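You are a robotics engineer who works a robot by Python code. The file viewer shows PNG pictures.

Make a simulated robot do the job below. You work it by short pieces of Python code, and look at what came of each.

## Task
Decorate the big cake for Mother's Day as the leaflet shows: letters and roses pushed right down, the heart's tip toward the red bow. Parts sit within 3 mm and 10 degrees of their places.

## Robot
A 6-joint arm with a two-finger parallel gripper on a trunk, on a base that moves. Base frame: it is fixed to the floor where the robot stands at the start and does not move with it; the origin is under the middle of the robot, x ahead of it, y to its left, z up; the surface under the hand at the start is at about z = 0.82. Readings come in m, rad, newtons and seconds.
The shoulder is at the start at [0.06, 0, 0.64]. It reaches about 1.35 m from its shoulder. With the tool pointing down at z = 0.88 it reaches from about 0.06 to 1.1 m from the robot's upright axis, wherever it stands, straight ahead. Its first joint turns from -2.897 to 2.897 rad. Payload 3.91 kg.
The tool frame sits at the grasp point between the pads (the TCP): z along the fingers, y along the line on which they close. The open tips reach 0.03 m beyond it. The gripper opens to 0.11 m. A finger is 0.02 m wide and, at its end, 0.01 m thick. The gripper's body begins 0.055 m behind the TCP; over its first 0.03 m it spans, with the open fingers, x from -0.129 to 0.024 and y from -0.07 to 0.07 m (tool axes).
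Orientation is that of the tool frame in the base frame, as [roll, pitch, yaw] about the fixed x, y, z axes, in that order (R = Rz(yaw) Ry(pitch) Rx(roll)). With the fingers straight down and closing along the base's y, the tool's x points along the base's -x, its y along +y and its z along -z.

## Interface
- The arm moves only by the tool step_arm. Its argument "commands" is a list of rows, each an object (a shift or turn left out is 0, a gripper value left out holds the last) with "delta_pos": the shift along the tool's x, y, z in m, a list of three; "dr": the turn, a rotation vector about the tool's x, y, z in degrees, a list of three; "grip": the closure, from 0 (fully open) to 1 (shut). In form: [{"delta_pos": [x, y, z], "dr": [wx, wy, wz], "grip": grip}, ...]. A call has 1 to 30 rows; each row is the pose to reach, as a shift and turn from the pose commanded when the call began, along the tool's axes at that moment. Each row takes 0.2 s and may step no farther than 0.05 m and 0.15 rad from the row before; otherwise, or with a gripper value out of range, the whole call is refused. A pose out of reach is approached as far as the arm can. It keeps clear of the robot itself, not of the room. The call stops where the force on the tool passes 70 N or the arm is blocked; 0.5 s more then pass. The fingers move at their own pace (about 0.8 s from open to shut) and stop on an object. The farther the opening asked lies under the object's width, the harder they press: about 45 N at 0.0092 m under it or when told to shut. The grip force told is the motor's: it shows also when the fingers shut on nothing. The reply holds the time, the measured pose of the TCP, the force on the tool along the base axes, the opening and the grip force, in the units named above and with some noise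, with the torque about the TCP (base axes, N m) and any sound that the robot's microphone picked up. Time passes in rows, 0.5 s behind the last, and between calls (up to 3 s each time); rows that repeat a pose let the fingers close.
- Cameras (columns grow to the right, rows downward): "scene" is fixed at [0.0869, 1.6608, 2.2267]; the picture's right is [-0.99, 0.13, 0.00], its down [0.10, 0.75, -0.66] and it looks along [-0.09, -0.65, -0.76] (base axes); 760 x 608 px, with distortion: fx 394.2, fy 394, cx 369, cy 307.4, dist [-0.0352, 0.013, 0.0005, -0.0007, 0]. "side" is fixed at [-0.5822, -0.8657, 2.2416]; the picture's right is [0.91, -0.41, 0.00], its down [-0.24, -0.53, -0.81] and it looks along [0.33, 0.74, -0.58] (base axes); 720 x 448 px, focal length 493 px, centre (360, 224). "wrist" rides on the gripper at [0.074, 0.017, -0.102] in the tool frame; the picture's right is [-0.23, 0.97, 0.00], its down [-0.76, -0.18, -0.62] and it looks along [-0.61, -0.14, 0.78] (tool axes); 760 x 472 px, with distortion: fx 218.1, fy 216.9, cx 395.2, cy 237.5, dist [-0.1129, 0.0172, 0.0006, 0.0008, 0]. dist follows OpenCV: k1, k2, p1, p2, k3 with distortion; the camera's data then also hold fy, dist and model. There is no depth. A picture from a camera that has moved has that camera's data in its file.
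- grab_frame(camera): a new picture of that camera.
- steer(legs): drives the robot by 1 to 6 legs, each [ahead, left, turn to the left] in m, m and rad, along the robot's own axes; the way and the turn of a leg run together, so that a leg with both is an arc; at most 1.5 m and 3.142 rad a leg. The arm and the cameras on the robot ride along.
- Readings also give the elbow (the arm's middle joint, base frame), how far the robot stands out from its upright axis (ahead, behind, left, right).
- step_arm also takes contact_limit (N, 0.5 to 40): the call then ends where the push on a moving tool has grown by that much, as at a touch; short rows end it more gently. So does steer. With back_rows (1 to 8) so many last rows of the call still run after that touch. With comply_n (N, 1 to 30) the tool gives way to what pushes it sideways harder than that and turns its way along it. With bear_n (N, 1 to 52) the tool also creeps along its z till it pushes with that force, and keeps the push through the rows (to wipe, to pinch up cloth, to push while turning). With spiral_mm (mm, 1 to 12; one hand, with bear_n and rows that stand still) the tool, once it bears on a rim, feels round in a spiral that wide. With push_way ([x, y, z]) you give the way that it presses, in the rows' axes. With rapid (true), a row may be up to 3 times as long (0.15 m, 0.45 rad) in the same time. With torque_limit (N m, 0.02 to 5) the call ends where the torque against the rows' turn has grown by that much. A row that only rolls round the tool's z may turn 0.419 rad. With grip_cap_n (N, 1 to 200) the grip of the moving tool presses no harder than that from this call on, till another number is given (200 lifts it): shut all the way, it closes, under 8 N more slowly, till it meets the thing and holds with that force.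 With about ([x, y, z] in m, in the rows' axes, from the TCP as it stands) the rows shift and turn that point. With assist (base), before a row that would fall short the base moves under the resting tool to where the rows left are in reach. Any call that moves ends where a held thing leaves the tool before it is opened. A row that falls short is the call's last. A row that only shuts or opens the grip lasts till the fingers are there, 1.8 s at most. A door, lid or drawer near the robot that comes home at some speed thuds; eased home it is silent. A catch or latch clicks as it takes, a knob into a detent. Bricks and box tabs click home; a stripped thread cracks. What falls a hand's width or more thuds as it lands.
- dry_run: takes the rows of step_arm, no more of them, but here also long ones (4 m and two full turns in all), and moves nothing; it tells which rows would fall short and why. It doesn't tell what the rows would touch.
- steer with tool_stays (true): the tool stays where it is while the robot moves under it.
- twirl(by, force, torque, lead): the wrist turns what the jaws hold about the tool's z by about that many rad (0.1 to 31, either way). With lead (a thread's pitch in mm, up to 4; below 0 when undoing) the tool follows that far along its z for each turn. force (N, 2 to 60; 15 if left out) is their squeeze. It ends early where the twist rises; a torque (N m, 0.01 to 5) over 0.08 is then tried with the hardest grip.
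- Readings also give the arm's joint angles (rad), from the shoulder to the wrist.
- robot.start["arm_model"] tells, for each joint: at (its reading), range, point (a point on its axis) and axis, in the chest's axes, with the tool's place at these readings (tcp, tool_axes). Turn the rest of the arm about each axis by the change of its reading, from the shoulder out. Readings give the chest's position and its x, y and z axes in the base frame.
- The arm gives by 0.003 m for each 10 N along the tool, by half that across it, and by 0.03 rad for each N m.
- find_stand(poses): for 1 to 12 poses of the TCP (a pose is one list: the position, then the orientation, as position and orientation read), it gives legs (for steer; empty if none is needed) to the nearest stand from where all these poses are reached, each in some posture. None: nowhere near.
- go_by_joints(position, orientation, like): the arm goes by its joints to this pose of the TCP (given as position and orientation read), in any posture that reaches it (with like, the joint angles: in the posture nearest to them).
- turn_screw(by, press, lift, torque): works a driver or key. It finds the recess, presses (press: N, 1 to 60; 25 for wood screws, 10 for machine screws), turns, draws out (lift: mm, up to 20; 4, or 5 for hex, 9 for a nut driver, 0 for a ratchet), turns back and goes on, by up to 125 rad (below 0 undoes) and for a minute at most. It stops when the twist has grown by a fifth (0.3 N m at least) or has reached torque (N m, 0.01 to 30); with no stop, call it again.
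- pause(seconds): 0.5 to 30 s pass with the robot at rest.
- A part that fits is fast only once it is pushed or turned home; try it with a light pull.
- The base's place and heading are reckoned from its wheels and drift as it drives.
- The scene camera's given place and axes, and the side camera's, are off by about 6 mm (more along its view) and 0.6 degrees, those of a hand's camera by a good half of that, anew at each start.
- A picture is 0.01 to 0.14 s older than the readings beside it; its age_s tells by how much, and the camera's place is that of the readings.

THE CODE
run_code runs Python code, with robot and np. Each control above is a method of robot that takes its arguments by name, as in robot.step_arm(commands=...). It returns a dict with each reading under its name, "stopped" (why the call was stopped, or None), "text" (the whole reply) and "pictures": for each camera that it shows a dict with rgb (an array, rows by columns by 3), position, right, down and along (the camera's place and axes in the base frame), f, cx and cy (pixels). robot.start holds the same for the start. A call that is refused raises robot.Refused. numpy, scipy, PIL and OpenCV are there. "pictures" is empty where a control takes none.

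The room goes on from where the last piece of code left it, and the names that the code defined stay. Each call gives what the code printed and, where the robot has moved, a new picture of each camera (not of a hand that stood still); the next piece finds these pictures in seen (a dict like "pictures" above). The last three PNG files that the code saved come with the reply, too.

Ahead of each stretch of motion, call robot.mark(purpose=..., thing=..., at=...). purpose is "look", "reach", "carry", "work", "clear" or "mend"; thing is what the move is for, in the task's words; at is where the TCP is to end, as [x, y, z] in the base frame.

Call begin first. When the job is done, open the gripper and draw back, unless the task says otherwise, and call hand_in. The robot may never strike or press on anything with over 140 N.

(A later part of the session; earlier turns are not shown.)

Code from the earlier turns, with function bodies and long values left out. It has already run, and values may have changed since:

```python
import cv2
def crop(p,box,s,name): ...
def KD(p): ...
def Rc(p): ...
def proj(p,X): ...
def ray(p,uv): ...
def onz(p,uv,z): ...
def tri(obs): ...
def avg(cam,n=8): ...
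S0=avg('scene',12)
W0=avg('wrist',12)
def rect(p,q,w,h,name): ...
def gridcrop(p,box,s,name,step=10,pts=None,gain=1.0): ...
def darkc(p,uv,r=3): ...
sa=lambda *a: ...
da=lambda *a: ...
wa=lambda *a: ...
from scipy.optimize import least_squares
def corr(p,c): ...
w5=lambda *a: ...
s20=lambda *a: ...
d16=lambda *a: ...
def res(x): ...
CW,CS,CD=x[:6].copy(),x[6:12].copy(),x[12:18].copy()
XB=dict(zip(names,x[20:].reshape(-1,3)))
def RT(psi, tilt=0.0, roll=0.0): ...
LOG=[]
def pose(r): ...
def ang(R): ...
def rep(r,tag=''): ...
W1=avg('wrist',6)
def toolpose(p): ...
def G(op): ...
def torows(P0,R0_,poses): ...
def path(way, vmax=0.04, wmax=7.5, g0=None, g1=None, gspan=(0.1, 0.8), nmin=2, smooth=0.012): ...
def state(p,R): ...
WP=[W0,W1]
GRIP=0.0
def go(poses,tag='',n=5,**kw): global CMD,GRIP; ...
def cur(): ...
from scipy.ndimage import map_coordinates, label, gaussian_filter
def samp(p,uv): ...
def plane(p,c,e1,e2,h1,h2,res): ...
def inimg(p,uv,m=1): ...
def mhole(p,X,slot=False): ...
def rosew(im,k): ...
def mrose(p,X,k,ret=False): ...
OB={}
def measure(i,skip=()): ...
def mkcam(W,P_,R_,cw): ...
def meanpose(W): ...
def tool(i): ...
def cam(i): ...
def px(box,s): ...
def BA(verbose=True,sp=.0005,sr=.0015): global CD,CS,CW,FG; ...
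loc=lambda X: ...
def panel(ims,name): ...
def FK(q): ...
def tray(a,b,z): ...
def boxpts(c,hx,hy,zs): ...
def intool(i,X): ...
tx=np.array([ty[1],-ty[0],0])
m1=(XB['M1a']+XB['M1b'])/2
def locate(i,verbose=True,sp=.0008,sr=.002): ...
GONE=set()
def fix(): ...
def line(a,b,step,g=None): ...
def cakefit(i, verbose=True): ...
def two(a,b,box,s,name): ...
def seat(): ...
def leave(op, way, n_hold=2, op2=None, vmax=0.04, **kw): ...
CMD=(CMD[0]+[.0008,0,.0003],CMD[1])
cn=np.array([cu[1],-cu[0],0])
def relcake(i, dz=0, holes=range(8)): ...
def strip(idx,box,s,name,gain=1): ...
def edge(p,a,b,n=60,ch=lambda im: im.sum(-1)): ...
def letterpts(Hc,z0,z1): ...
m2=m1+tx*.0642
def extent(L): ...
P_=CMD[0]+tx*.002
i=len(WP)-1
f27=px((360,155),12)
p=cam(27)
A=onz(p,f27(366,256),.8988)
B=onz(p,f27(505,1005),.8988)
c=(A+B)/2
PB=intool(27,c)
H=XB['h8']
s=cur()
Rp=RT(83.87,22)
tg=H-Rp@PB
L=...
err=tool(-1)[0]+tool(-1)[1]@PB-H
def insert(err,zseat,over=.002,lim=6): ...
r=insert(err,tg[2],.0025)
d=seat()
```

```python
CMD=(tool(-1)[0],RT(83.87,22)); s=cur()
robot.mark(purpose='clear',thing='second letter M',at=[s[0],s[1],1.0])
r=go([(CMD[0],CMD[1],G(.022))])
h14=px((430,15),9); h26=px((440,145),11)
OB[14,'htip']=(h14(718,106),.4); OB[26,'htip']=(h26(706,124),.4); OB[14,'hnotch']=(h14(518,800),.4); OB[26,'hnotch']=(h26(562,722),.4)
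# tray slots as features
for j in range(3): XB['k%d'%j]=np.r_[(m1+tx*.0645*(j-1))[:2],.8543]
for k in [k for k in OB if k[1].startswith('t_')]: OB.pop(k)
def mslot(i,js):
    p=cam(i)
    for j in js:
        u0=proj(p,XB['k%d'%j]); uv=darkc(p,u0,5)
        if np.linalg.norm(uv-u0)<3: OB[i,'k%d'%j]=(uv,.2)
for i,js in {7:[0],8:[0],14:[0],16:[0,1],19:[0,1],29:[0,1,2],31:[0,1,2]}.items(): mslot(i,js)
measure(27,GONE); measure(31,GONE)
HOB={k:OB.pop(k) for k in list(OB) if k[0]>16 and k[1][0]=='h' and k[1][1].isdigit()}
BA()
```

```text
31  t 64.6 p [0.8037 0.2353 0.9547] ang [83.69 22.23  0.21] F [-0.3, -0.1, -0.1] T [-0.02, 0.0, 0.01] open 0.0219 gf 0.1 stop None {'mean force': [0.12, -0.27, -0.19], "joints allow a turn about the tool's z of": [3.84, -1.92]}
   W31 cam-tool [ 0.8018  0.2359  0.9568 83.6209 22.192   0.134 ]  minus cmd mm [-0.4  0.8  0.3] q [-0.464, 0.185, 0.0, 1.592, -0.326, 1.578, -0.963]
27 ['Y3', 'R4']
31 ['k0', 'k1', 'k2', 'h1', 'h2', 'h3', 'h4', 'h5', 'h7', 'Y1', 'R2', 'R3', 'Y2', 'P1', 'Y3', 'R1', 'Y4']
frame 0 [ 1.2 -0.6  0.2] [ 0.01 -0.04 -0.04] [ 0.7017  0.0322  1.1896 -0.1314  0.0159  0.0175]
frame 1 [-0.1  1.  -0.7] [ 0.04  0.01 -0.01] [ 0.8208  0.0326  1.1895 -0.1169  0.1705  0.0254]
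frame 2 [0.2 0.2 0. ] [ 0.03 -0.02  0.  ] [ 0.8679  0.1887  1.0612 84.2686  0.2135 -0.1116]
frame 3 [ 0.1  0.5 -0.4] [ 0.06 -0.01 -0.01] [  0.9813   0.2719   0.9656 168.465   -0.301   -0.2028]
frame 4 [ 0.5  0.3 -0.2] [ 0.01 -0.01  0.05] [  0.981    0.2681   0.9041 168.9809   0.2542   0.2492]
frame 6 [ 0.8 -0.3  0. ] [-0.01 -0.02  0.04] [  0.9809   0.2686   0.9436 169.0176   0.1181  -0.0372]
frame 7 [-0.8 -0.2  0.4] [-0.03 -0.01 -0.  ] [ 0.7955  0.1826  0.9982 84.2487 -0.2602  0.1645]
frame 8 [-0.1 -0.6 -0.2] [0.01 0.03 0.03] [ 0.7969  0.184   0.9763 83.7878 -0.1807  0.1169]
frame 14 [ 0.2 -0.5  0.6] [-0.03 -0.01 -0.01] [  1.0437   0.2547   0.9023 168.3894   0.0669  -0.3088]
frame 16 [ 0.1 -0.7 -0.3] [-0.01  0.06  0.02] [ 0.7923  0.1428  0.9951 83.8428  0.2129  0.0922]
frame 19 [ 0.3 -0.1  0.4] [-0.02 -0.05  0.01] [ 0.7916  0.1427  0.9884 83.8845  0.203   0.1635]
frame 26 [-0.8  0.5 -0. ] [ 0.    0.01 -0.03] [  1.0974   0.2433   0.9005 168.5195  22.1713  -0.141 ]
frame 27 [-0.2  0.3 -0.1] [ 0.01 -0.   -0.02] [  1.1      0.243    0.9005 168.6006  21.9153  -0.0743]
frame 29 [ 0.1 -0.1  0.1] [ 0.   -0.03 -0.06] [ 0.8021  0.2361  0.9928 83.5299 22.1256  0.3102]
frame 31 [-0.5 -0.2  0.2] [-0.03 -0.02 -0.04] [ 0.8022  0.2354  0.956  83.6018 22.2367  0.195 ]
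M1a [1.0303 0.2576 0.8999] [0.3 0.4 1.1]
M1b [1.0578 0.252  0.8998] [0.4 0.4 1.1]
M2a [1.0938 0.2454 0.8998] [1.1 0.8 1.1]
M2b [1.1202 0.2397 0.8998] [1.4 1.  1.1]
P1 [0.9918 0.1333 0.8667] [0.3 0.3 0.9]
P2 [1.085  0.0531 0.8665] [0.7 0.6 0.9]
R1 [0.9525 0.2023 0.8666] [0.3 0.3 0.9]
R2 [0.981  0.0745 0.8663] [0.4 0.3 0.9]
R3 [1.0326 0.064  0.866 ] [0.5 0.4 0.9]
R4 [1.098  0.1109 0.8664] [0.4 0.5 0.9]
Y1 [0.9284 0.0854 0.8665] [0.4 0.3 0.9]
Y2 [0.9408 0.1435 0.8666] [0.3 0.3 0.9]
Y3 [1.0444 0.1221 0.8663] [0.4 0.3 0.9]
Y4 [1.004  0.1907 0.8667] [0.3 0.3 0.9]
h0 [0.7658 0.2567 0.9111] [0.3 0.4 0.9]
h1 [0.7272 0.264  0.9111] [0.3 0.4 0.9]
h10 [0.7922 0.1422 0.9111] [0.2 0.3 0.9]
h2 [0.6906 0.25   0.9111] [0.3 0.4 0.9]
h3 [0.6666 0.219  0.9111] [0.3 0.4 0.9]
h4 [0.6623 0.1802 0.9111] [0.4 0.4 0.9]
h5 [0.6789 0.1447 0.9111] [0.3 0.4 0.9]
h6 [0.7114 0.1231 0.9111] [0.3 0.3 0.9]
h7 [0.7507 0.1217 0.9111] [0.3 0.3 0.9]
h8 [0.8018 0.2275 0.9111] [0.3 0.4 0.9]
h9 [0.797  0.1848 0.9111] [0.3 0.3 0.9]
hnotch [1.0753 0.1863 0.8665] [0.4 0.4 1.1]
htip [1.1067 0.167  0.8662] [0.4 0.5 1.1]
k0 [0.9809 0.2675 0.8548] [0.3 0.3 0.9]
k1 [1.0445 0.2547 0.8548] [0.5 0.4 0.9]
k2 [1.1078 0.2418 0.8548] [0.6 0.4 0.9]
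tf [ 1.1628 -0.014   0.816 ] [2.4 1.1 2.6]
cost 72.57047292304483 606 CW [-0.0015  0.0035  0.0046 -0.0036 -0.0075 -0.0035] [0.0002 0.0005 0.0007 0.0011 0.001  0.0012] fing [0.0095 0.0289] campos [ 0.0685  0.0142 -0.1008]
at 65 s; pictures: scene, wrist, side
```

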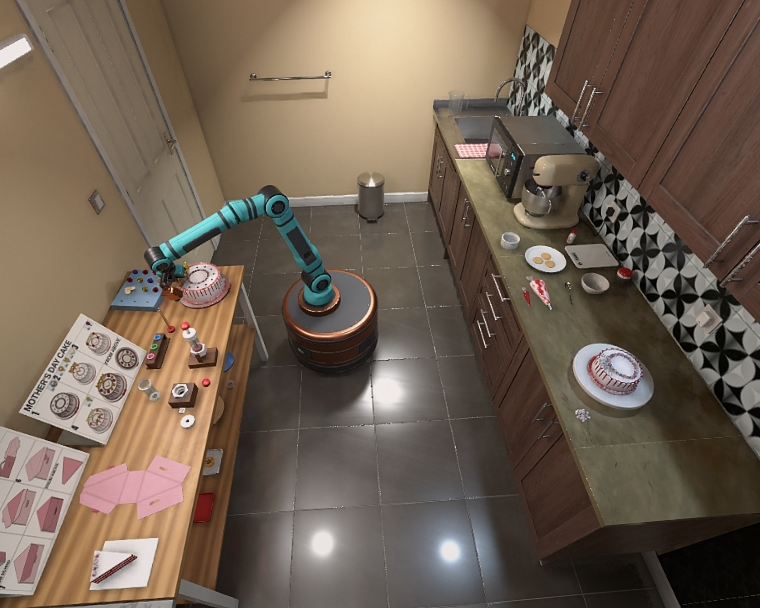

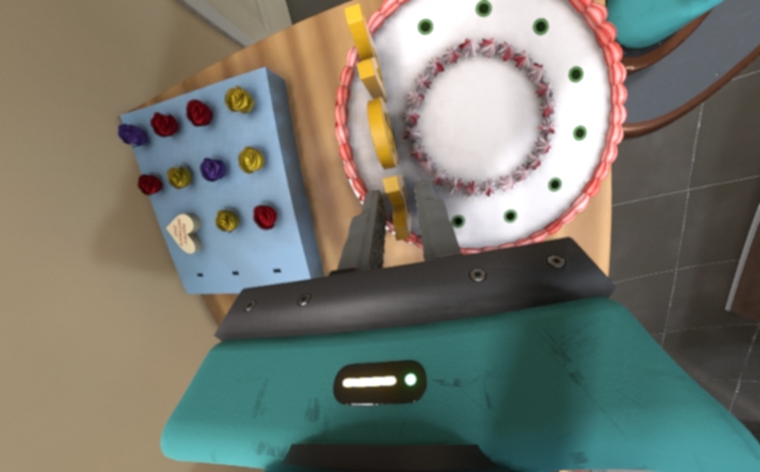

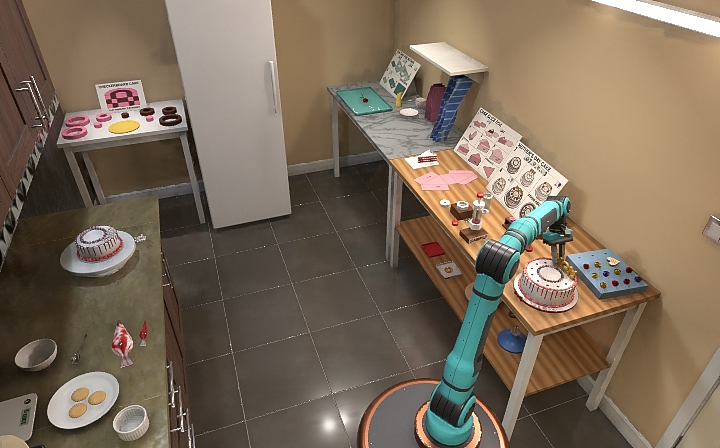

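```python
hd=XB['htip']-XB['hnotch']; hd[2]=0; hd/=np.linalg.norm(hd); hn=np.array([-hd[1],hd[0],0]); print(np.degrees(np.arctan2(hd[1],hd[0])))
ZH=.8664; c0=XB['hnotch'].copy(); c0[2]=ZH
ims=[]
for i in(14,27):
    im,XX,uv=plane(cam(i),c0+hd*.012,hn,hd,.035,.035,.0001); ims.append(im*1.3)
    g=im[...,0]; thr=(np.median(g[300:400,130:200])+np.median(g[600:,:100]))/2+8
    from scipy.ndimage import binary_fill_holes,binary_closing
    m=binary_fill_holes(binary_closing(g>thr,iterations=3)); lb,_=label(m); m=lb==lb[350,350]
    a=(XX[m]-c0)@hd; b=(XX[m]-c0)@hn
    print(i,'along',a.min(),a.max(),'centroid',a.mean(),b.mean(),'across',b.min(),b.max(),'widest at',a[b>b.max()-.0005].mean(),a[b<b.min()+.0005].mean(),'lobe ends',a[b>0].min(),a[b<0].min())
    if i==14: HM=(a,b); HMASK=m
panel([np.concatenate(ims,1)],'a.png')
# leaflet
ra=np.radians(np.linspace(-110,110,8)); RP=np.c_[72*np.sin(ra),72*np.cos(ra)]  # x right, y down (toward the bow); from left-back round to right-back
l1=px((640,110),8); l0=px((400,20),4)
q1=np.array([l1(*q) for q in[(525,343),(490,297),(424,261),(357,244),(298,247),(263,272),(268,314),(306,360)]])
q0=np.array([l0(*q) for q in[(1082,733),(1068,707),(1045,688),(1021,677),(1001,679),(989,692),(990,716),(1002,742)]])
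Hs=cv2.getPerspectiveTransform(np.float32([[0,0],[1500,0],[1500,1100],[0,1100]]),np.float32(np.array([[60,785],[497,92],[958,360],[675,1010]])/7+[10,300]-0.5))
qs=cv2.perspectiveTransform(np.float32([[[1128,822],[1124,880],[1150,932],[1198,962],[1255,963],[1303,935],[1331,882],[1327,824]]]),Hs)[0]
def leaf(p,q):
    gx=np.arange(-125,125.01,.5); A,B=np.meshgrid(gx,gx)
    for it in range(5):
        Hh,_=cv2.findHomography(RP,q)
        uv=cv2.perspectiveTransform(np.stack([A,B],-1),Hh)
        im=np.stack([map_coordinates(p['rgb'][...,k].astype(float),[uv[...,1],uv[...,0]],order=3) for k in range(3)],-1)
        new=[]
        for j,c in enumerate(RP):
            m=(A-c[0])**2+(B-c[1])**2<15**2
            f=(im[...,0]-im[...,1]) if j in(0,2,5,7) else (im[...,1]-im[...,2])
            f=-im[...,2] if p is not S0 else f
            w_=np.clip(f-np.percentile(f[m],45),0,None)*m; new.append([(A*w_).sum()/w_.sum(),(B*w_).sum()/w_.sum()])
        q=cv2.perspectiveTransform(np.array(new)[None],Hh)[0]
    rr=np.hypot(A,B); f=(im[...,1]-im[...,2])/im[...,1]; m=rr<36
    bg=np.median(f[(rr>33)&(rr<38)])
    for th in(.1,.3,.5):
        w_=np.clip(f-bg-th*(f[m].max()-bg),0,None)*m; print('  heart centroid',th,(A*w_).sum()/w_.sum(),(B*w_).sum()/w_.sum())
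    g=-im.sum(-1); pts=[]
    for t_ in np.linspace(0,2*np.pi,48,endpoint=False):
        r_=np.arange(38,58,.25); v=map_coordinates(g,[(r_*np.sin(t_)+125)*2,(r_*np.cos(t_)+125)*2],order=1); k=v.argmax()
        if 0<k<len(r_)-1: pts.append([r_[k]*np.cos(t_),r_[k]*np.sin(t_)])
    pts=np.array(pts); print('  ring',least_squares(lambda c:np.linalg.norm(pts-c[:2],axis=1)-c[2],[0,0,47]).x,'res',np.abs(np.array(new)-RP).max())
    return im,f
res_=[leaf(W1,q1),leaf(W0,q0),leaf(S0,qs)]
im=np.concatenate([a for a,b in res_],1); im[250]*=.6; im[:,250::501]*=.6
f=np.concatenate([b for a,b in res_],1); f=np.repeat(np.clip(f*1100,0,255)[...,None],3,-1); f[250]=128; f[:,250::501]=128
panel([im,f],'b.png')
```

```text
-31.584259920043724
14 along -0.011099999999999742 0.03520000000000178 centroid 0.008275229928729505 -0.00045032163819210284 across -0.026299999999999907 0.025400000000001727 widest at 0.0016609890109896843 0.0015867724867731298 lobe ends -0.010899999999999783 -0.011099999999999742
27 along -0.010599999999999754 0.03510000000000171 centroid 0.011404837009882141 -0.005294309082228349 across -0.02609999999999982 0.0213000000000016 widest at 0.010817283950618227 0.0012895000000006781 lobe ends 0.003500000000000622 -0.010599999999999754
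  heart centroid 0.1 1.2429424841450285 -2.6628607180057005
  heart centroid 0.3 1.6173606487379637 -2.6024049724765113
  heart centroid 0.5 2.0814289517904188 -2.357621208542342
  ring [-0.0889  1.5073 45.8893] res 1.4258483912657667
  heart centroid 0.1 -1.1190870885371138 -1.8995489817037976
  heart centroid 0.3 -0.7451807639606978 -1.7644385874010835
  heart centroid 0.5 -0.3394578934931448 -1.6616571755087999
  ring [-2.9201  3.0634 44.9517] res 2.2352965173544774
  heart centroid 0.1 -0.35425176837475275 -1.3596587867991312
  heart centroid 0.3 -0.8786430461293724 -1.0760739572200526
  heart centroid 0.5 -1.095411265249213 -0.9615983013001476
  ring [-0.2479  1.0315 45.3743] res 3.1555298309246993
at 65 s; pictures: a.png, b.png
```

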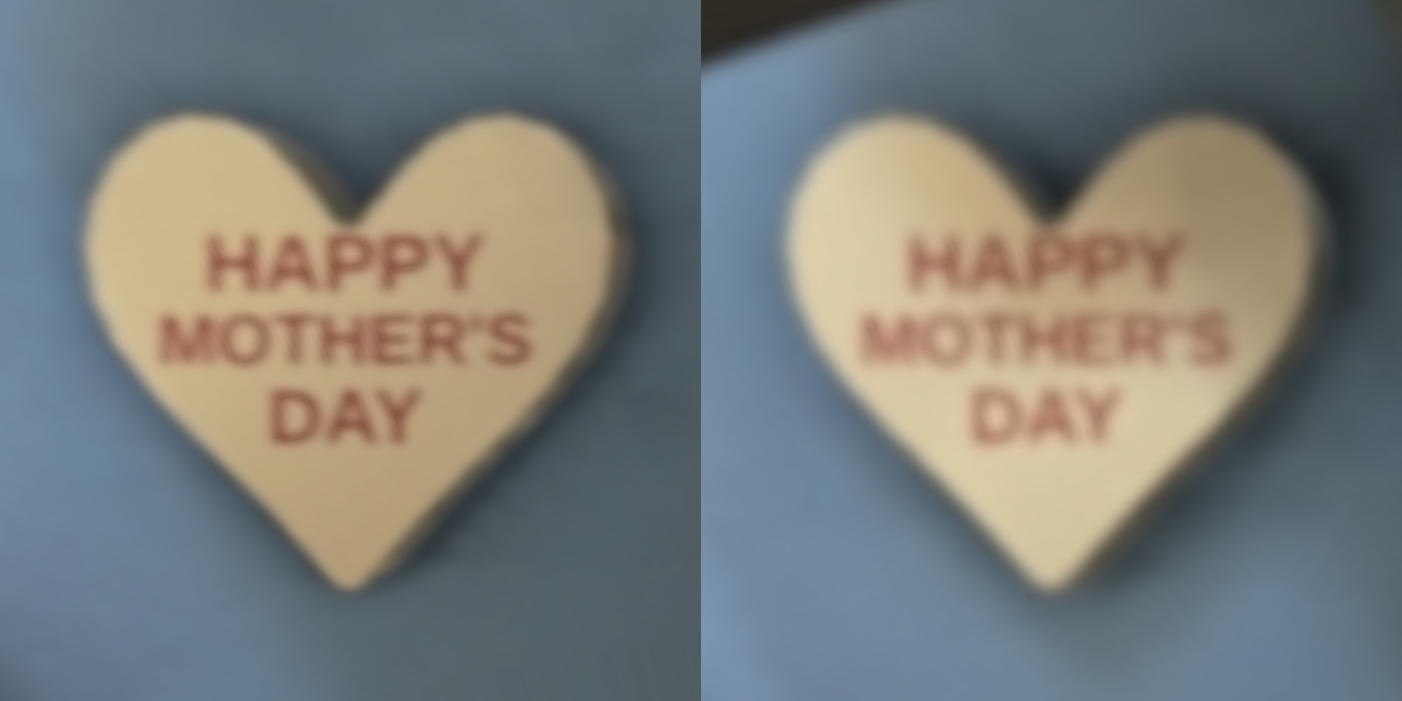

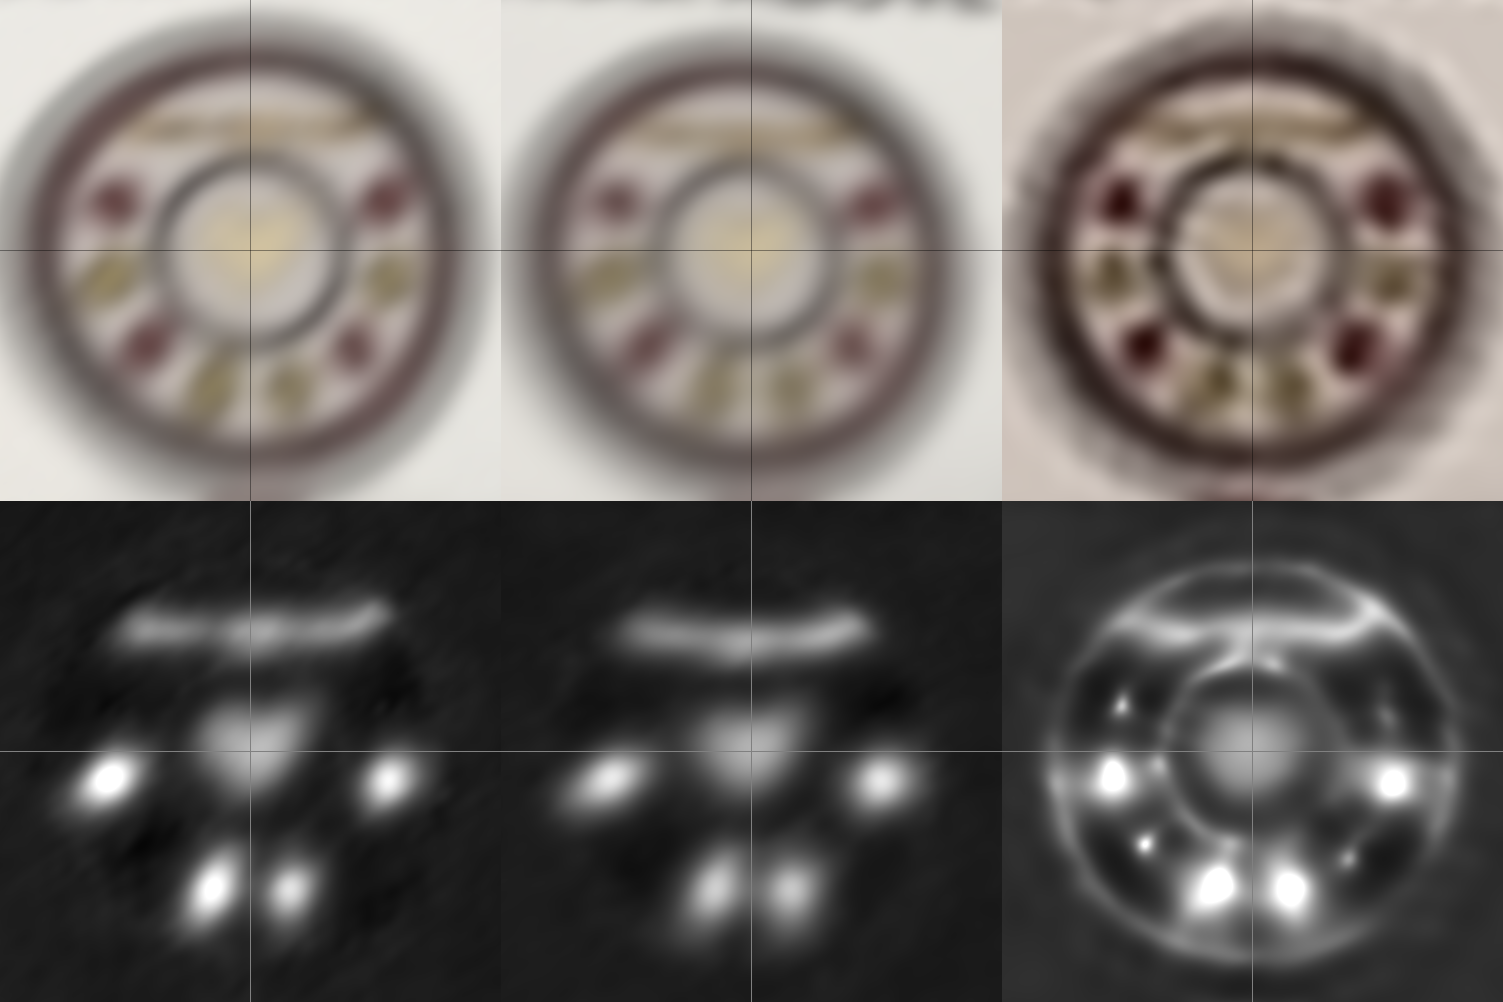

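```python
def leaf2(p,q):
    K,D=KD(p); pc=dict(p,position=np.zeros(3),right=[1,0,0],down=[0,1,0],along=[0,0,1])
    d=ray(pc,q); n=d[:,:2]/d[:,2:]
    Hh,_=cv2.findHomography(RP,n)
    def topx(Hh,xy):
        v=np.concatenate([xy,np.ones(xy.shape[:-1]+(1,))],-1)@Hh.T; return proj(pc,v/v[...,2:])
    def get(Hh,xy):
        uv=topx(Hh,xy); return np.stack([map_coordinates(p['rgb'][...,k].astype(float),[uv[...,1],uv[...,0]],order=3) for k in range(3)],-1)
    th=np.linspace(0,2*np.pi,72,endpoint=False)
    for it in range(4):
        P2=[]
        for lo,hi in((38,56),(86,114)):
            r_=np.arange(lo,hi,.25); xy=np.stack([np.cos(th)[:,None]*r_,np.sin(th)[:,None]*r_],-1); v=get(Hh,xy)[...,1]; k=v.argmin(1)
            ok=(k>0)&(k<len(r_)-1); pt=xy[np.arange(72),k][ok]; P2.append(cv2.perspectiveTransform(pt[None],Hh)[0])
        def mk(x): return Hh@np.array([[1+x[0],x[1],x[2]],[x[3],1+x[4],x[5]],[x[6]/100,x[7]/100,1]])
        def res(x):
            Hi=np.linalg.inv(mk(x)); f=lambda a: cv2.perspectiveTransform(a[None],Hi)[0]
            return np.r_[np.linalg.norm(f(P2[0]),axis=1)-x[8],np.linalg.norm(f(P2[1]),axis=1)-x[9],.3*(f(n)-RP).ravel()]
        x=least_squares(res,np.r_[np.zeros(8),46,99],loss='soft_l1').x; Hh=mk(x)
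    gx=np.arange(-125,125.01,.5); A,B=np.meshgrid(gx,gx); im=get(Hh,np.stack([A,B],-1)); rr=np.hypot(A,B); m=rr<39
    print('radii',x[8:])
    for f in((im[...,1]-im[...,2])/im[...,1],im[...,0]*.5+im[...,1]*.5-im[...,2]):
        bg=np.percentile(f[(rr>33)&(rr<39)],30)
        print('  ',[np.round([(A*w_).sum()/w_.sum(),(B*w_).sum()/w_.sum()],1) for w_ in [np.clip(f-bg-t_*(f[m].max()-bg),0,None)*m for t_ in(.05,.3,.5)]])
    return im
ims=[leaf2(W1,q1),leaf2(W0,q0),leaf2(S0,qs)]
cnt=cv2.findContours(HMASK.astype(np.uint8),cv2.RETR_EXTERNAL,cv2.CHAIN_APPROX_NONE)[0][0][:,0]
out=[]
for im in ims:
    z=cv2.resize(im[125:376,125:376],None,fx=2,fy=2,interpolation=cv2.INTER_CUBIC); mu=z.mean(-1,keepdims=True); z=np.clip(mu+(z-mu)*3.5,0,255)
    for u,v in cnt[::25]: cv2.circle(z,(int(251+(u-350)*.4),int(251+(v-353)*.4)),1,(0,0,255),-1)
    out.append(z[:501,:501])
panel([np.concatenate(ims,1),np.concatenate(out,1)],'a.png')
for i in(19,29,31):
    measure(i,GONE); cakefit(i)
    for k in [k for k in OB if k[0]==i and k[1][0]=='h' and k[1][1].isdigit()]: OB.pop(k)
```

```text
radii [45.4563 98.2492]
   [array([ 0.8, -3.7]), array([ 1.2, -3.6]), array([ 1.6, -3.3])]
   [array([ 0.6, -3.6]), array([ 1.1, -3.5]), array([ 1.6, -3.3])]
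radii [44.0849 94.4176]
   [array([ 0.9, -3.6]), array([ 1.6, -3.4]), array([ 1.9, -3.2])]
   [array([ 0.8, -3.2]), array([ 1.4, -3.1]), array([ 1.9, -2.9])]
radii [45.1071 98.4363]
   [array([ 0.4, -1.8]), array([-0.5, -1.2]), array([-0.7, -1. ])]
   [array([ 0.2, -1.4]), array([-0. , -1.4]), array([-0.1, -1.3])]
19 ['Y1', 'R2', 'R3', 'Y2', 'P1', 'Y3', 'R1', 'Y4', 'k0', 'k1', 'h2', 'h3', 'h4', 'h5', 'h6', 'h7']
frame 19 tool [ 0.4 -0.1  0.5] cake shift mm [-0.  -0.5 -0.3] turn deg [-0.09 -0.09 -0.26] cost 2.1
29 ['Y1', 'R2', 'R3', 'Y2', 'P1', 'Y3', 'R1', 'Y4', 'k0', 'k1', 'k2', 'h0', 'h1', 'h2', 'h3', 'h4', 'h5', 'h6', 'h7']
frame 29 tool [ 0.1 -0.1  0.2] cake shift mm [-0.1 -0.9 -0.5] turn deg [ 0.3   0.02 -0.34] cost 2.9
31 ['k0', 'k1', 'k2', 'Y1', 'R2', 'R3', 'Y2', 'P1', 'Y3', 'R1', 'Y4', 'h1', 'h2', 'h3', 'h4', 'h5', 'h7']
frame 31 tool [-0.6 -0.2  0.2] cake shift mm [ 0.3 -0.6 -0.2] turn deg [ 0.22  0.04 -0.13] cost 2.4
at 65 s; pictures: a.png
```

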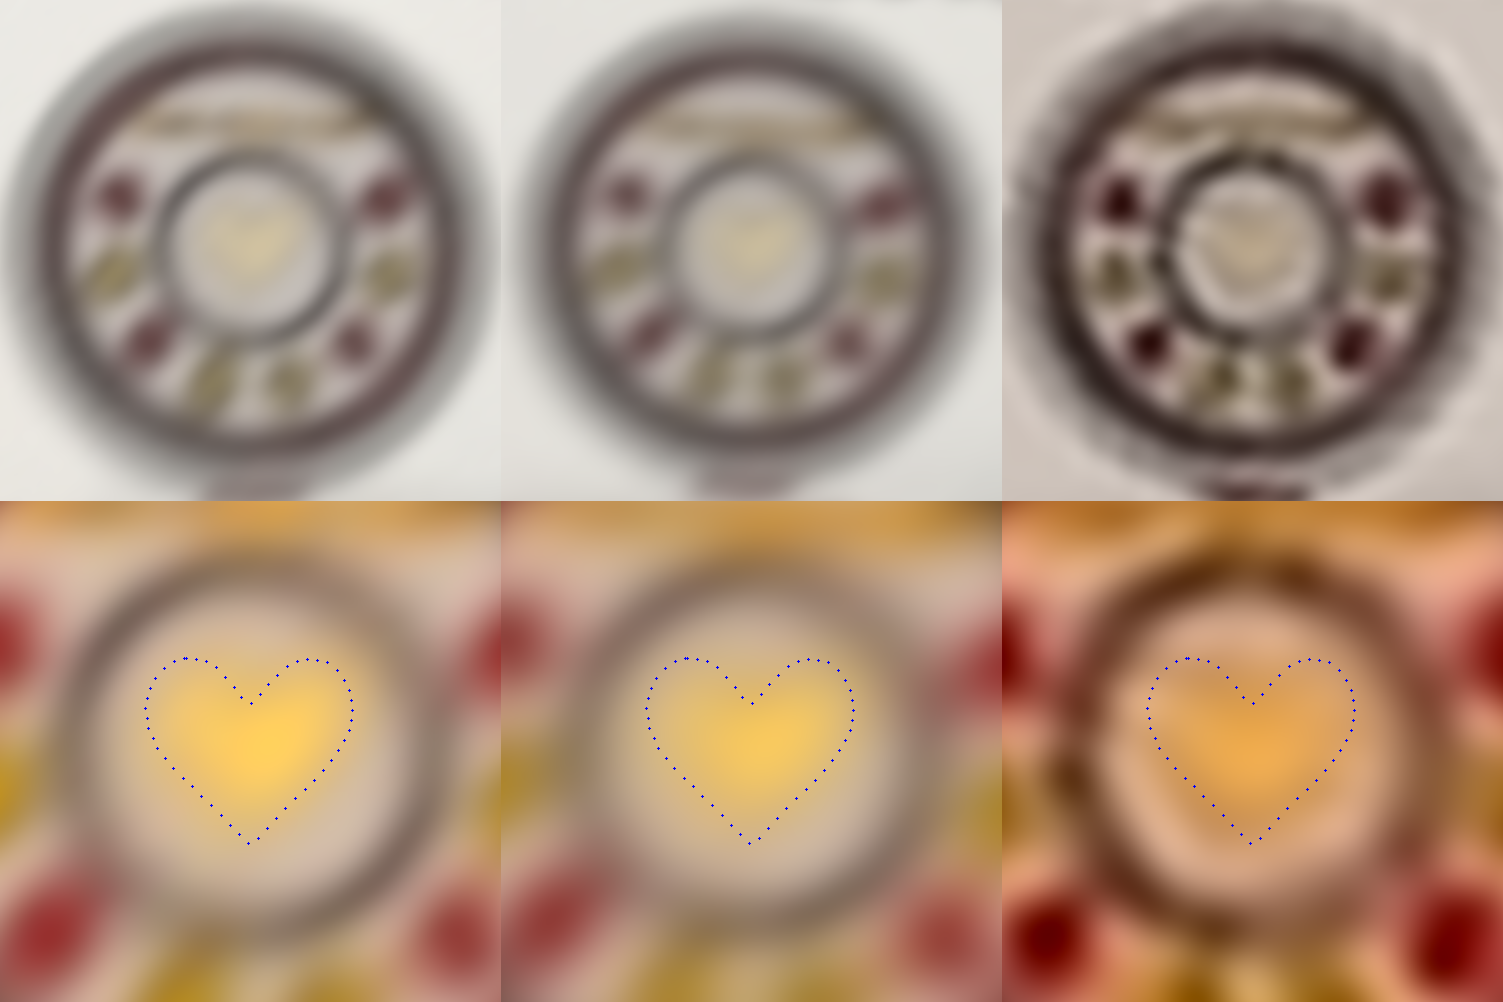

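```python
from scipy.signal import fftconvolve
gx=np.arange(-70,70.01,1.); GA,GB=np.meshgrid(gx,gx)
HMs=gaussian_filter((HMASK|HMASK[:,::-1]).astype(float),4)
def leaf3(p,q,chs=(2,)):
    pc=dict(p,position=np.zeros(3),right=[1,0,0],down=[0,1,0],along=[0,0,1])
    d=ray(pc,q); n=d[:,:2]/d[:,2:]; Hh,_=cv2.findHomography(RP,n)
    u0,v0=np.floor(q.min(0)-10).astype(int); u1,v1=np.ceil(q.max(0)+10).astype(int); u1=min(u1,p['rgb'].shape[1]-1)
    U,V=np.meshgrid(np.arange(u0,u1),np.arange(v0,v1)); d=ray(pc,np.stack([U,V],-1).astype(float)); xy=cv2.perspectiveTransform(d[...,:2]/d[...,2:],np.linalg.inv(Hh))
    m=np.hypot(xy[...,0],xy[...,1])<50; xy=xy[m]
    for ch in chs:
        val=p['rgb'][V[m],U[m],ch].astype(float)
        def res(x,ret=False):
            hx,hy,cx_,cy_,s1,s2,rho,R_,e1,e2=x
            k=np.exp(-.5*((GA/s1)**2+(GB/s2)**2-2*np.tanh(rho)*GA*GB/s1/s2))[45:96,45:96]; k/=k.sum()
            hm=map_coordinates(HMs,[353+(GB-hy)*10,350+(GA-hx)*10],order=1); rr=np.hypot(GA,GB)
            gy,gx_=np.gradient(hm); ol=np.hypot(gy,gx_)
            ros=sum(np.exp(-(((GA-c[0])**2+(GB-c[1])**2)/144)**2) for c in RP); let=np.exp(-((GB+62)/5)**4)
            ring=np.exp(-((rr-R_)/5)**4)
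            q_=(xy-[cx_,cy_])@np.array([[1+e1,e2],[e2,1-e1]])
            F=[map_coordinates(fftconvolve(b,k,'same'),[q_[:,1]+70,q_[:,0]+70],order=1) for b in(hm,ol,ring,ros,let,ring*GA/45,ring*GB/45)]
            F=np.stack(F+[np.ones(len(val)),q_[:,0]/45,q_[:,1]/45],1); co=np.linalg.lstsq(F,val,rcond=None)[0]
            return co if ret else np.r_[F@co-val,hx*3]
        s_=least_squares(res,[0,0,0,0,6,6,0,46,0,0],x_scale=[1,1,1,1,1,1,.1,1,.01,.01],diff_step=None)
        sd=np.sqrt(np.diag(np.linalg.pinv(s_.jac.T@s_.jac)))*s_.fun.std()
        print('ch',ch,'heart box centre',np.round(s_.x[:2],1),'+-',np.round(sd[1],1),'ring',np.round(s_.x[2:8],1),'rms %.1f'%s_.fun.std(),len(val),np.round(res(s_.x,True)[:3]))
leaf3(W1,q1,(0,2)); leaf3(W0,q0,(0,2)); leaf3(S0,qs,(0,1,2))
```

```text
ch 0 heart box centre [0.2 0.3] +- 0.3 ring [-0.4  1.3  5.2  5.1 -0.6 45.8] rms 1.4 243 [   9. -107. -123.]
ch 2 heart box centre [ 1.2 -0.9] +- 0.4 ring [-0.4  1.4  5.   4.8 -0.6 45.9] rms 2.0 243 [ -20.  -80. -112.]
ch 0 heart box centre [6.5 0.1] +- 1.0 ring [-3.3  0.6 16.6 15.6 -0.4 68.7] rms 6.8 198 [ -17. 1923.  293.]
ch 2 heart box centre [ 0.1 -0.7] +- 0.7 ring [-6.7  6.2  8.3  7.  -0.4 44.5] rms 3.0 198 [ -30. -143. -156.]
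ch 0 heart box centre [1.3 1. ] +- 1.0 ring [-1.2  0.7  5.6  4.8  0.  45.5] rms 4.9 70 [  -4. -224. -178.]
ch 1 heart box centre [1.2 1. ] +- 1.0 ring [-1.2  0.7  5.5  4.8  0.  45.5] rms 5.0 70 [  -8. -219. -176.]
ch 2 heart box centre [0.6 1.4] +- 1.0 ring [-1.3  0.7  5.6  4.6  0.  45.5] rms 5.5 70 [ -22. -201. -168.]
at 65 s; pictures: none, as the robot has not moved
```

```python
TZ=.0292; ZT=.8555
psiH=np.degrees(np.arctan2(hd[1],hd[0]))+180
Rg=RT(psiH,12); tip=c0+hd*.006; tip[2]=ZT+.005; HG=tip-TZ*Rg[:,2]; print(psiH,HG)
s=cur()
robot.mark(purpose='reach',thing='heart',at=HG.tolist())
L=path([s,[s[0],s[1],1.012,s[3],22,0],[HG[0]-.025,HG[1]+.003,.965,psiH,12,0],[HG[0],HG[1],.93,psiH,12,0],[*HG,psiH,12,0]],g0=GRIP,g1=G(.07),gspan=(.2,.7),vmax=.035,smooth=.01)
L=L[:-1]+[((L[-2][0]*.3+L[-1][0]*.7),L[-1][1],L[-1][2]),L[-1]]
print(len(L),robot.dry_run(commands=torows(*CMD,L))['text']); extent(L)
r=go(L,grip_cap_n=10); fix()
def heartfit(i,z,guess,psi,show=None,gain=1.2):
    # match the heart's top (outline and writing) with the rectified picture of frame 14
    p=cam(i); T=HT; m=HTM
    def img(x):
        d=np.array([np.cos(x[2]),np.sin(x[2]),0]); n_=np.array([-d[1],d[0],0])
        return plane(p,[x[0],x[1],z],n_,d,.035,.035,.0004)[0]
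    def feat(im): 
        g=np.log(im[...,1]+5); return gaussian_filter(g,1.2)-gaussian_filter(g,4)
    fT=feat(T)[m]
    def res(x):
        f=feat(img(x))[m]; return f/np.linalg.norm(f)-fT/np.linalg.norm(fT)
    best=min((least_squares(res,[guess[0]+a,guess[1]+b,np.radians(psi)],x_scale=[.001,.001,.03],diff_step=1e-4) for a,b in[(0,0),(.002,0),(-.002,0),(0,.002),(0,-.002)]),key=lambda s_:s_.cost)
    x=best.x; print('   heart centre',x[:2],'tip heading %.1f'%np.degrees(x[2]),'match %.2f'%(1-best.cost))
    if show:
        im=cv2.resize(img(x),(701,701),interpolation=cv2.INTER_CUBIC)*gain
        for u,v in cnt[::20]: cv2.circle(im,(int(u),int(v)-3),1,(0,0,255),-1)
        panel([im],show)
    return np.r_[x[:2],z],np.degrees(x[2])
HC=c0+hd*.0123
HT=plane(cam(14),HC,hn,hd,.035,.035,.0004)[0]
from scipy.ndimage import binary_erosion
HTM=binary_erosion(HMASK[::4,::4],iterations=7)
hc,ha=heartfit(-1,ZH,HC,psiH-180,'a.png'); print(intool(-1,hc),(HC-HG)@Rg)
gridcrop(avg('side',4),(520,190,670,310),9,'b.png',10)
```

```text
148.41574007995627 [1.0753 0.1863 0.8891]
16 every row is in reach
wall gap 0.036 wrist gap 0.075 box low z 0.916 near letters None
32  t 68.1 p [1.0741 0.1839 0.8984] ang [147.97  12.38   1.01] F [2.5, -1.5, 18.9] T [0.57, -0.39, -0.11] open 0.07 gf 0.0 stop None {"joints allow a turn about the tool's z of": [5.236, -0.698]}
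   W32 cam-tool [  1.0764   0.1831   0.8992 147.7463  12.2942   1.0807]  minus cmd mm [ 1.1 -3.2 10.1] q [-0.237, 0.506, 0.0, 1.21, -0.15, 1.26, -2.313]
32 ['R4']
   fit 32 [ 0.1  1.  -0.2] cost 0.8/8 [  1.0753   0.1845   0.8986 147.8647  12.3261   1.057 ] minus cmd [ 0.  -1.8  9.5]
   heart centre [1.0886 0.1837] tip heading -28.1 match 0.08
[ 0.0045 -0.0058  0.034 ] [0.0074 0.     0.0247]
at 68 s; pictures: scene, wrist, side, a.png, b.png
```

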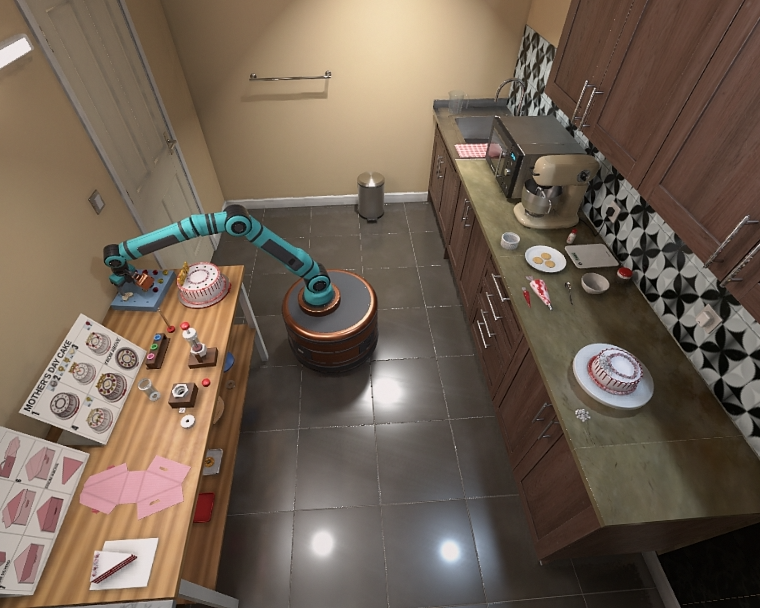

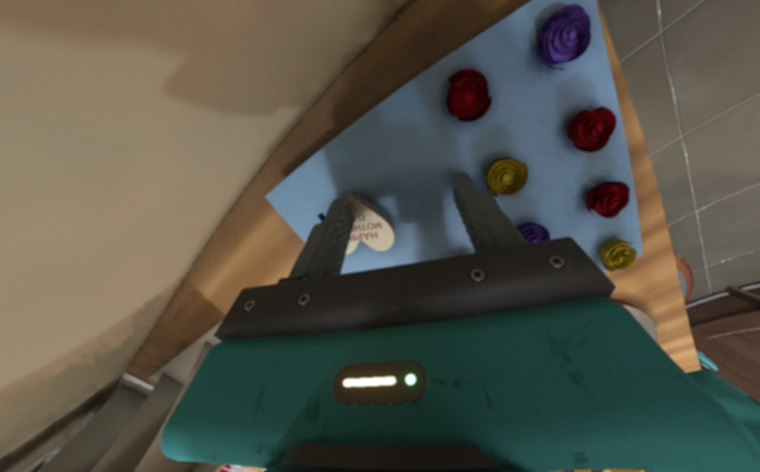

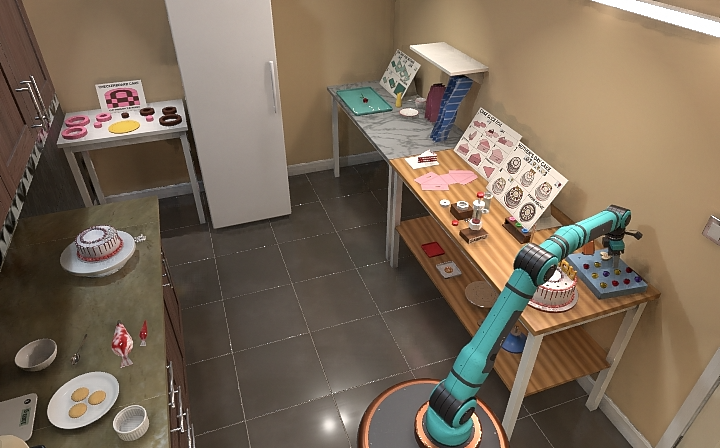

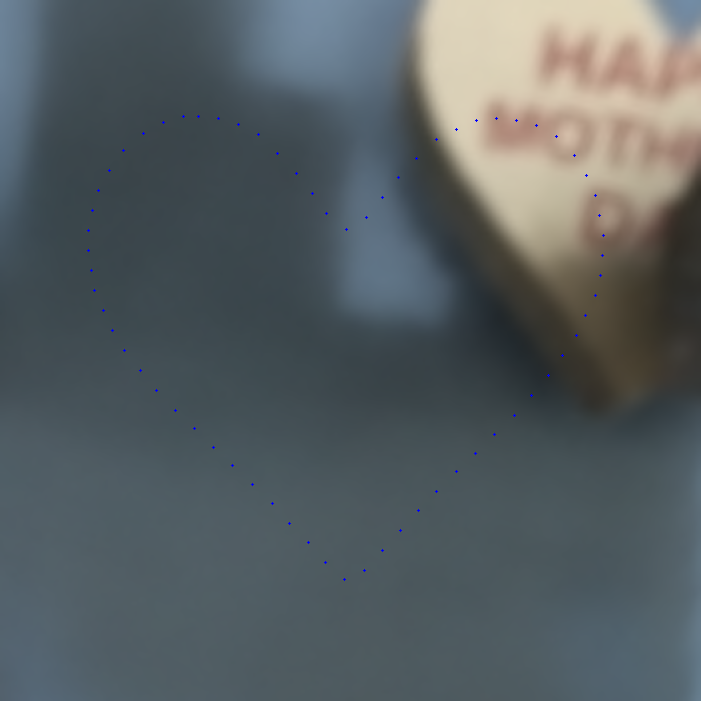

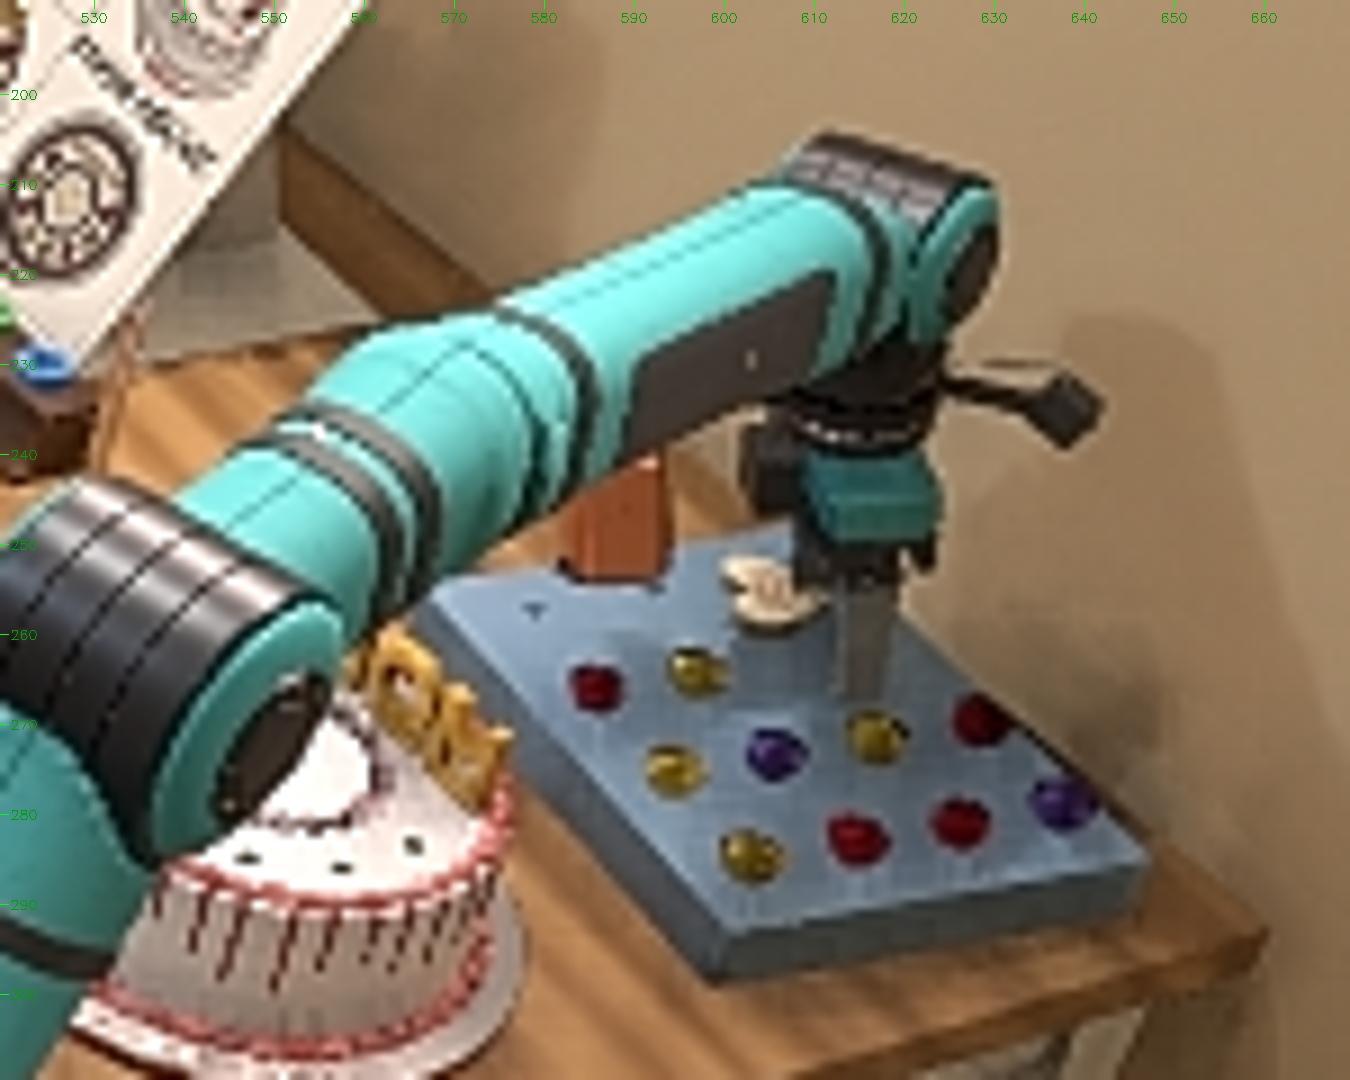

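```python
ims=[]
for i in(22,28,29,31,32):
    im=plane(cam(i),[1.08,.2,ZH],[0,-1,0],[-1,0,0],.075,.075,.0003)[0]*1.2; im[::50]*=.6; im[:,::50]*=.6; ims.append(im)
ims.append(plane(corr(avg('side',4),CD),[1.08,.2,ZH],[0,-1,0],[-1,0,0],.075,.075,.0003)[0])
panel([np.concatenate(ims[:3],1),np.concatenate(ims[3:],1)],'a.png')
for r_ in LOG[-5:]: print([l for l in r_['text'].split('\n') if l.split(':')[0] not in LOG[5]], r_['robot x, y, heading'])
```

```text
[] [0.1204, -0.0022, -0.005]
[] [0.1204, -0.0022, -0.005]
["stopped in row 11: the force on the tool changed by as much as was asked; the commanded pose now lies on the row's line, as far along as the tool got"] [0.1204, -0.0022, -0.005]
[] [0.1204, -0.0021, -0.005]
[] [0.1204, -0.0022, -0.005]
at 68 s; pictures: a.png
```

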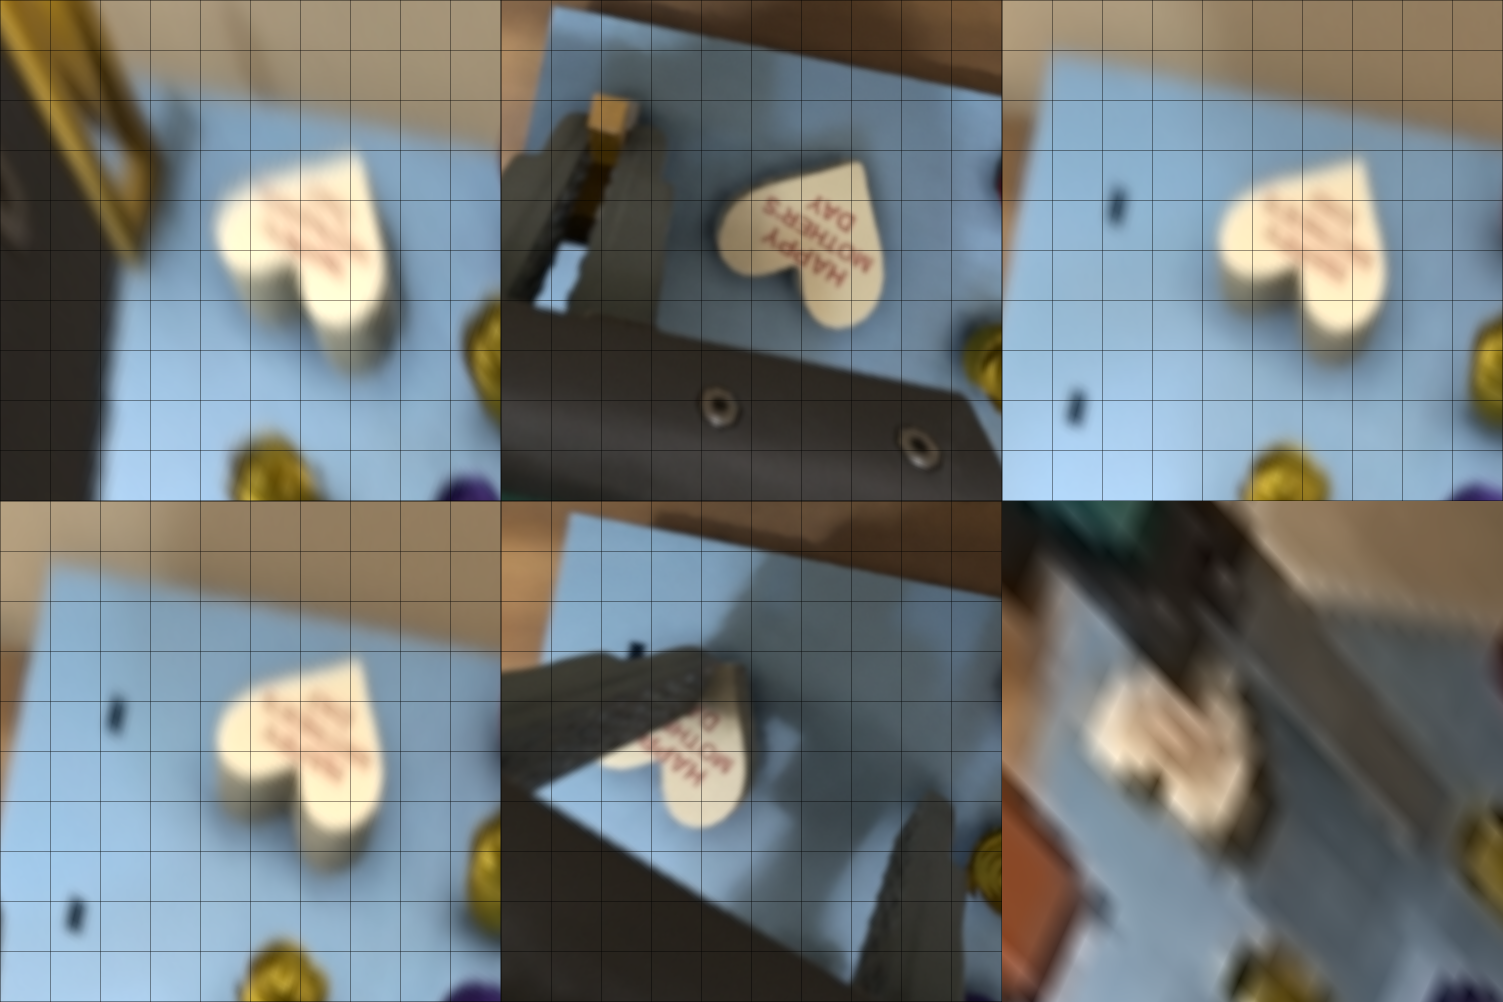

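```python
s=cur(); g2=HG+[.001,.041,0]
robot.mark(purpose='mend',thing='heart',at=g2.tolist())
L=path([s,s+[0,0,.032,0,0,0],[g2[0],g2[1],g2[2]+.028,143,12,0]],vmax=.016,smooth=.005)
extent(L); r=go(L); fix()
hc,ha=heartfit(-1,ZH,HC+[0,.04,0],-37,'a.png'); print(intool(-1,hc))
```

```text
wall gap 0.036 wrist gap 0.075 box low z 0.921 near letters None
33  t 69.9 p [1.0765 0.2264 0.9172] ang [142.99  11.97  -0.26] F [-0.4, -0.4, -0.4] T [0.0, -0.02, -0.03] open 0.07 gf 0.1 stop None {"joints allow a turn about the tool's z of": [5.061, -0.698]}
   W33 cam-tool [  1.0766   0.226    0.9179 143.0253  11.9985  -0.1192]  minus cmd mm [ 0.3 -1.3  0.8] q [-0.288, 0.539, 0.0, 1.121, -0.175, 1.356, -2.183]
33 ['P1', 'Y3', 'R4']
   fit 33 [-0.   0.8 -0.5] cost 2.2/12 [  1.0765   0.227    0.917  143.0312  11.9566  -0.1684] minus cmd [ 0.3 -0.3 -0. ]
   heart centre [1.0873 0.221 ] tip heading -36.1 match 0.94
[ 0.0014 -0.0018  0.052 ]
at 70 s; pictures: scene, wrist, side, a.png
```

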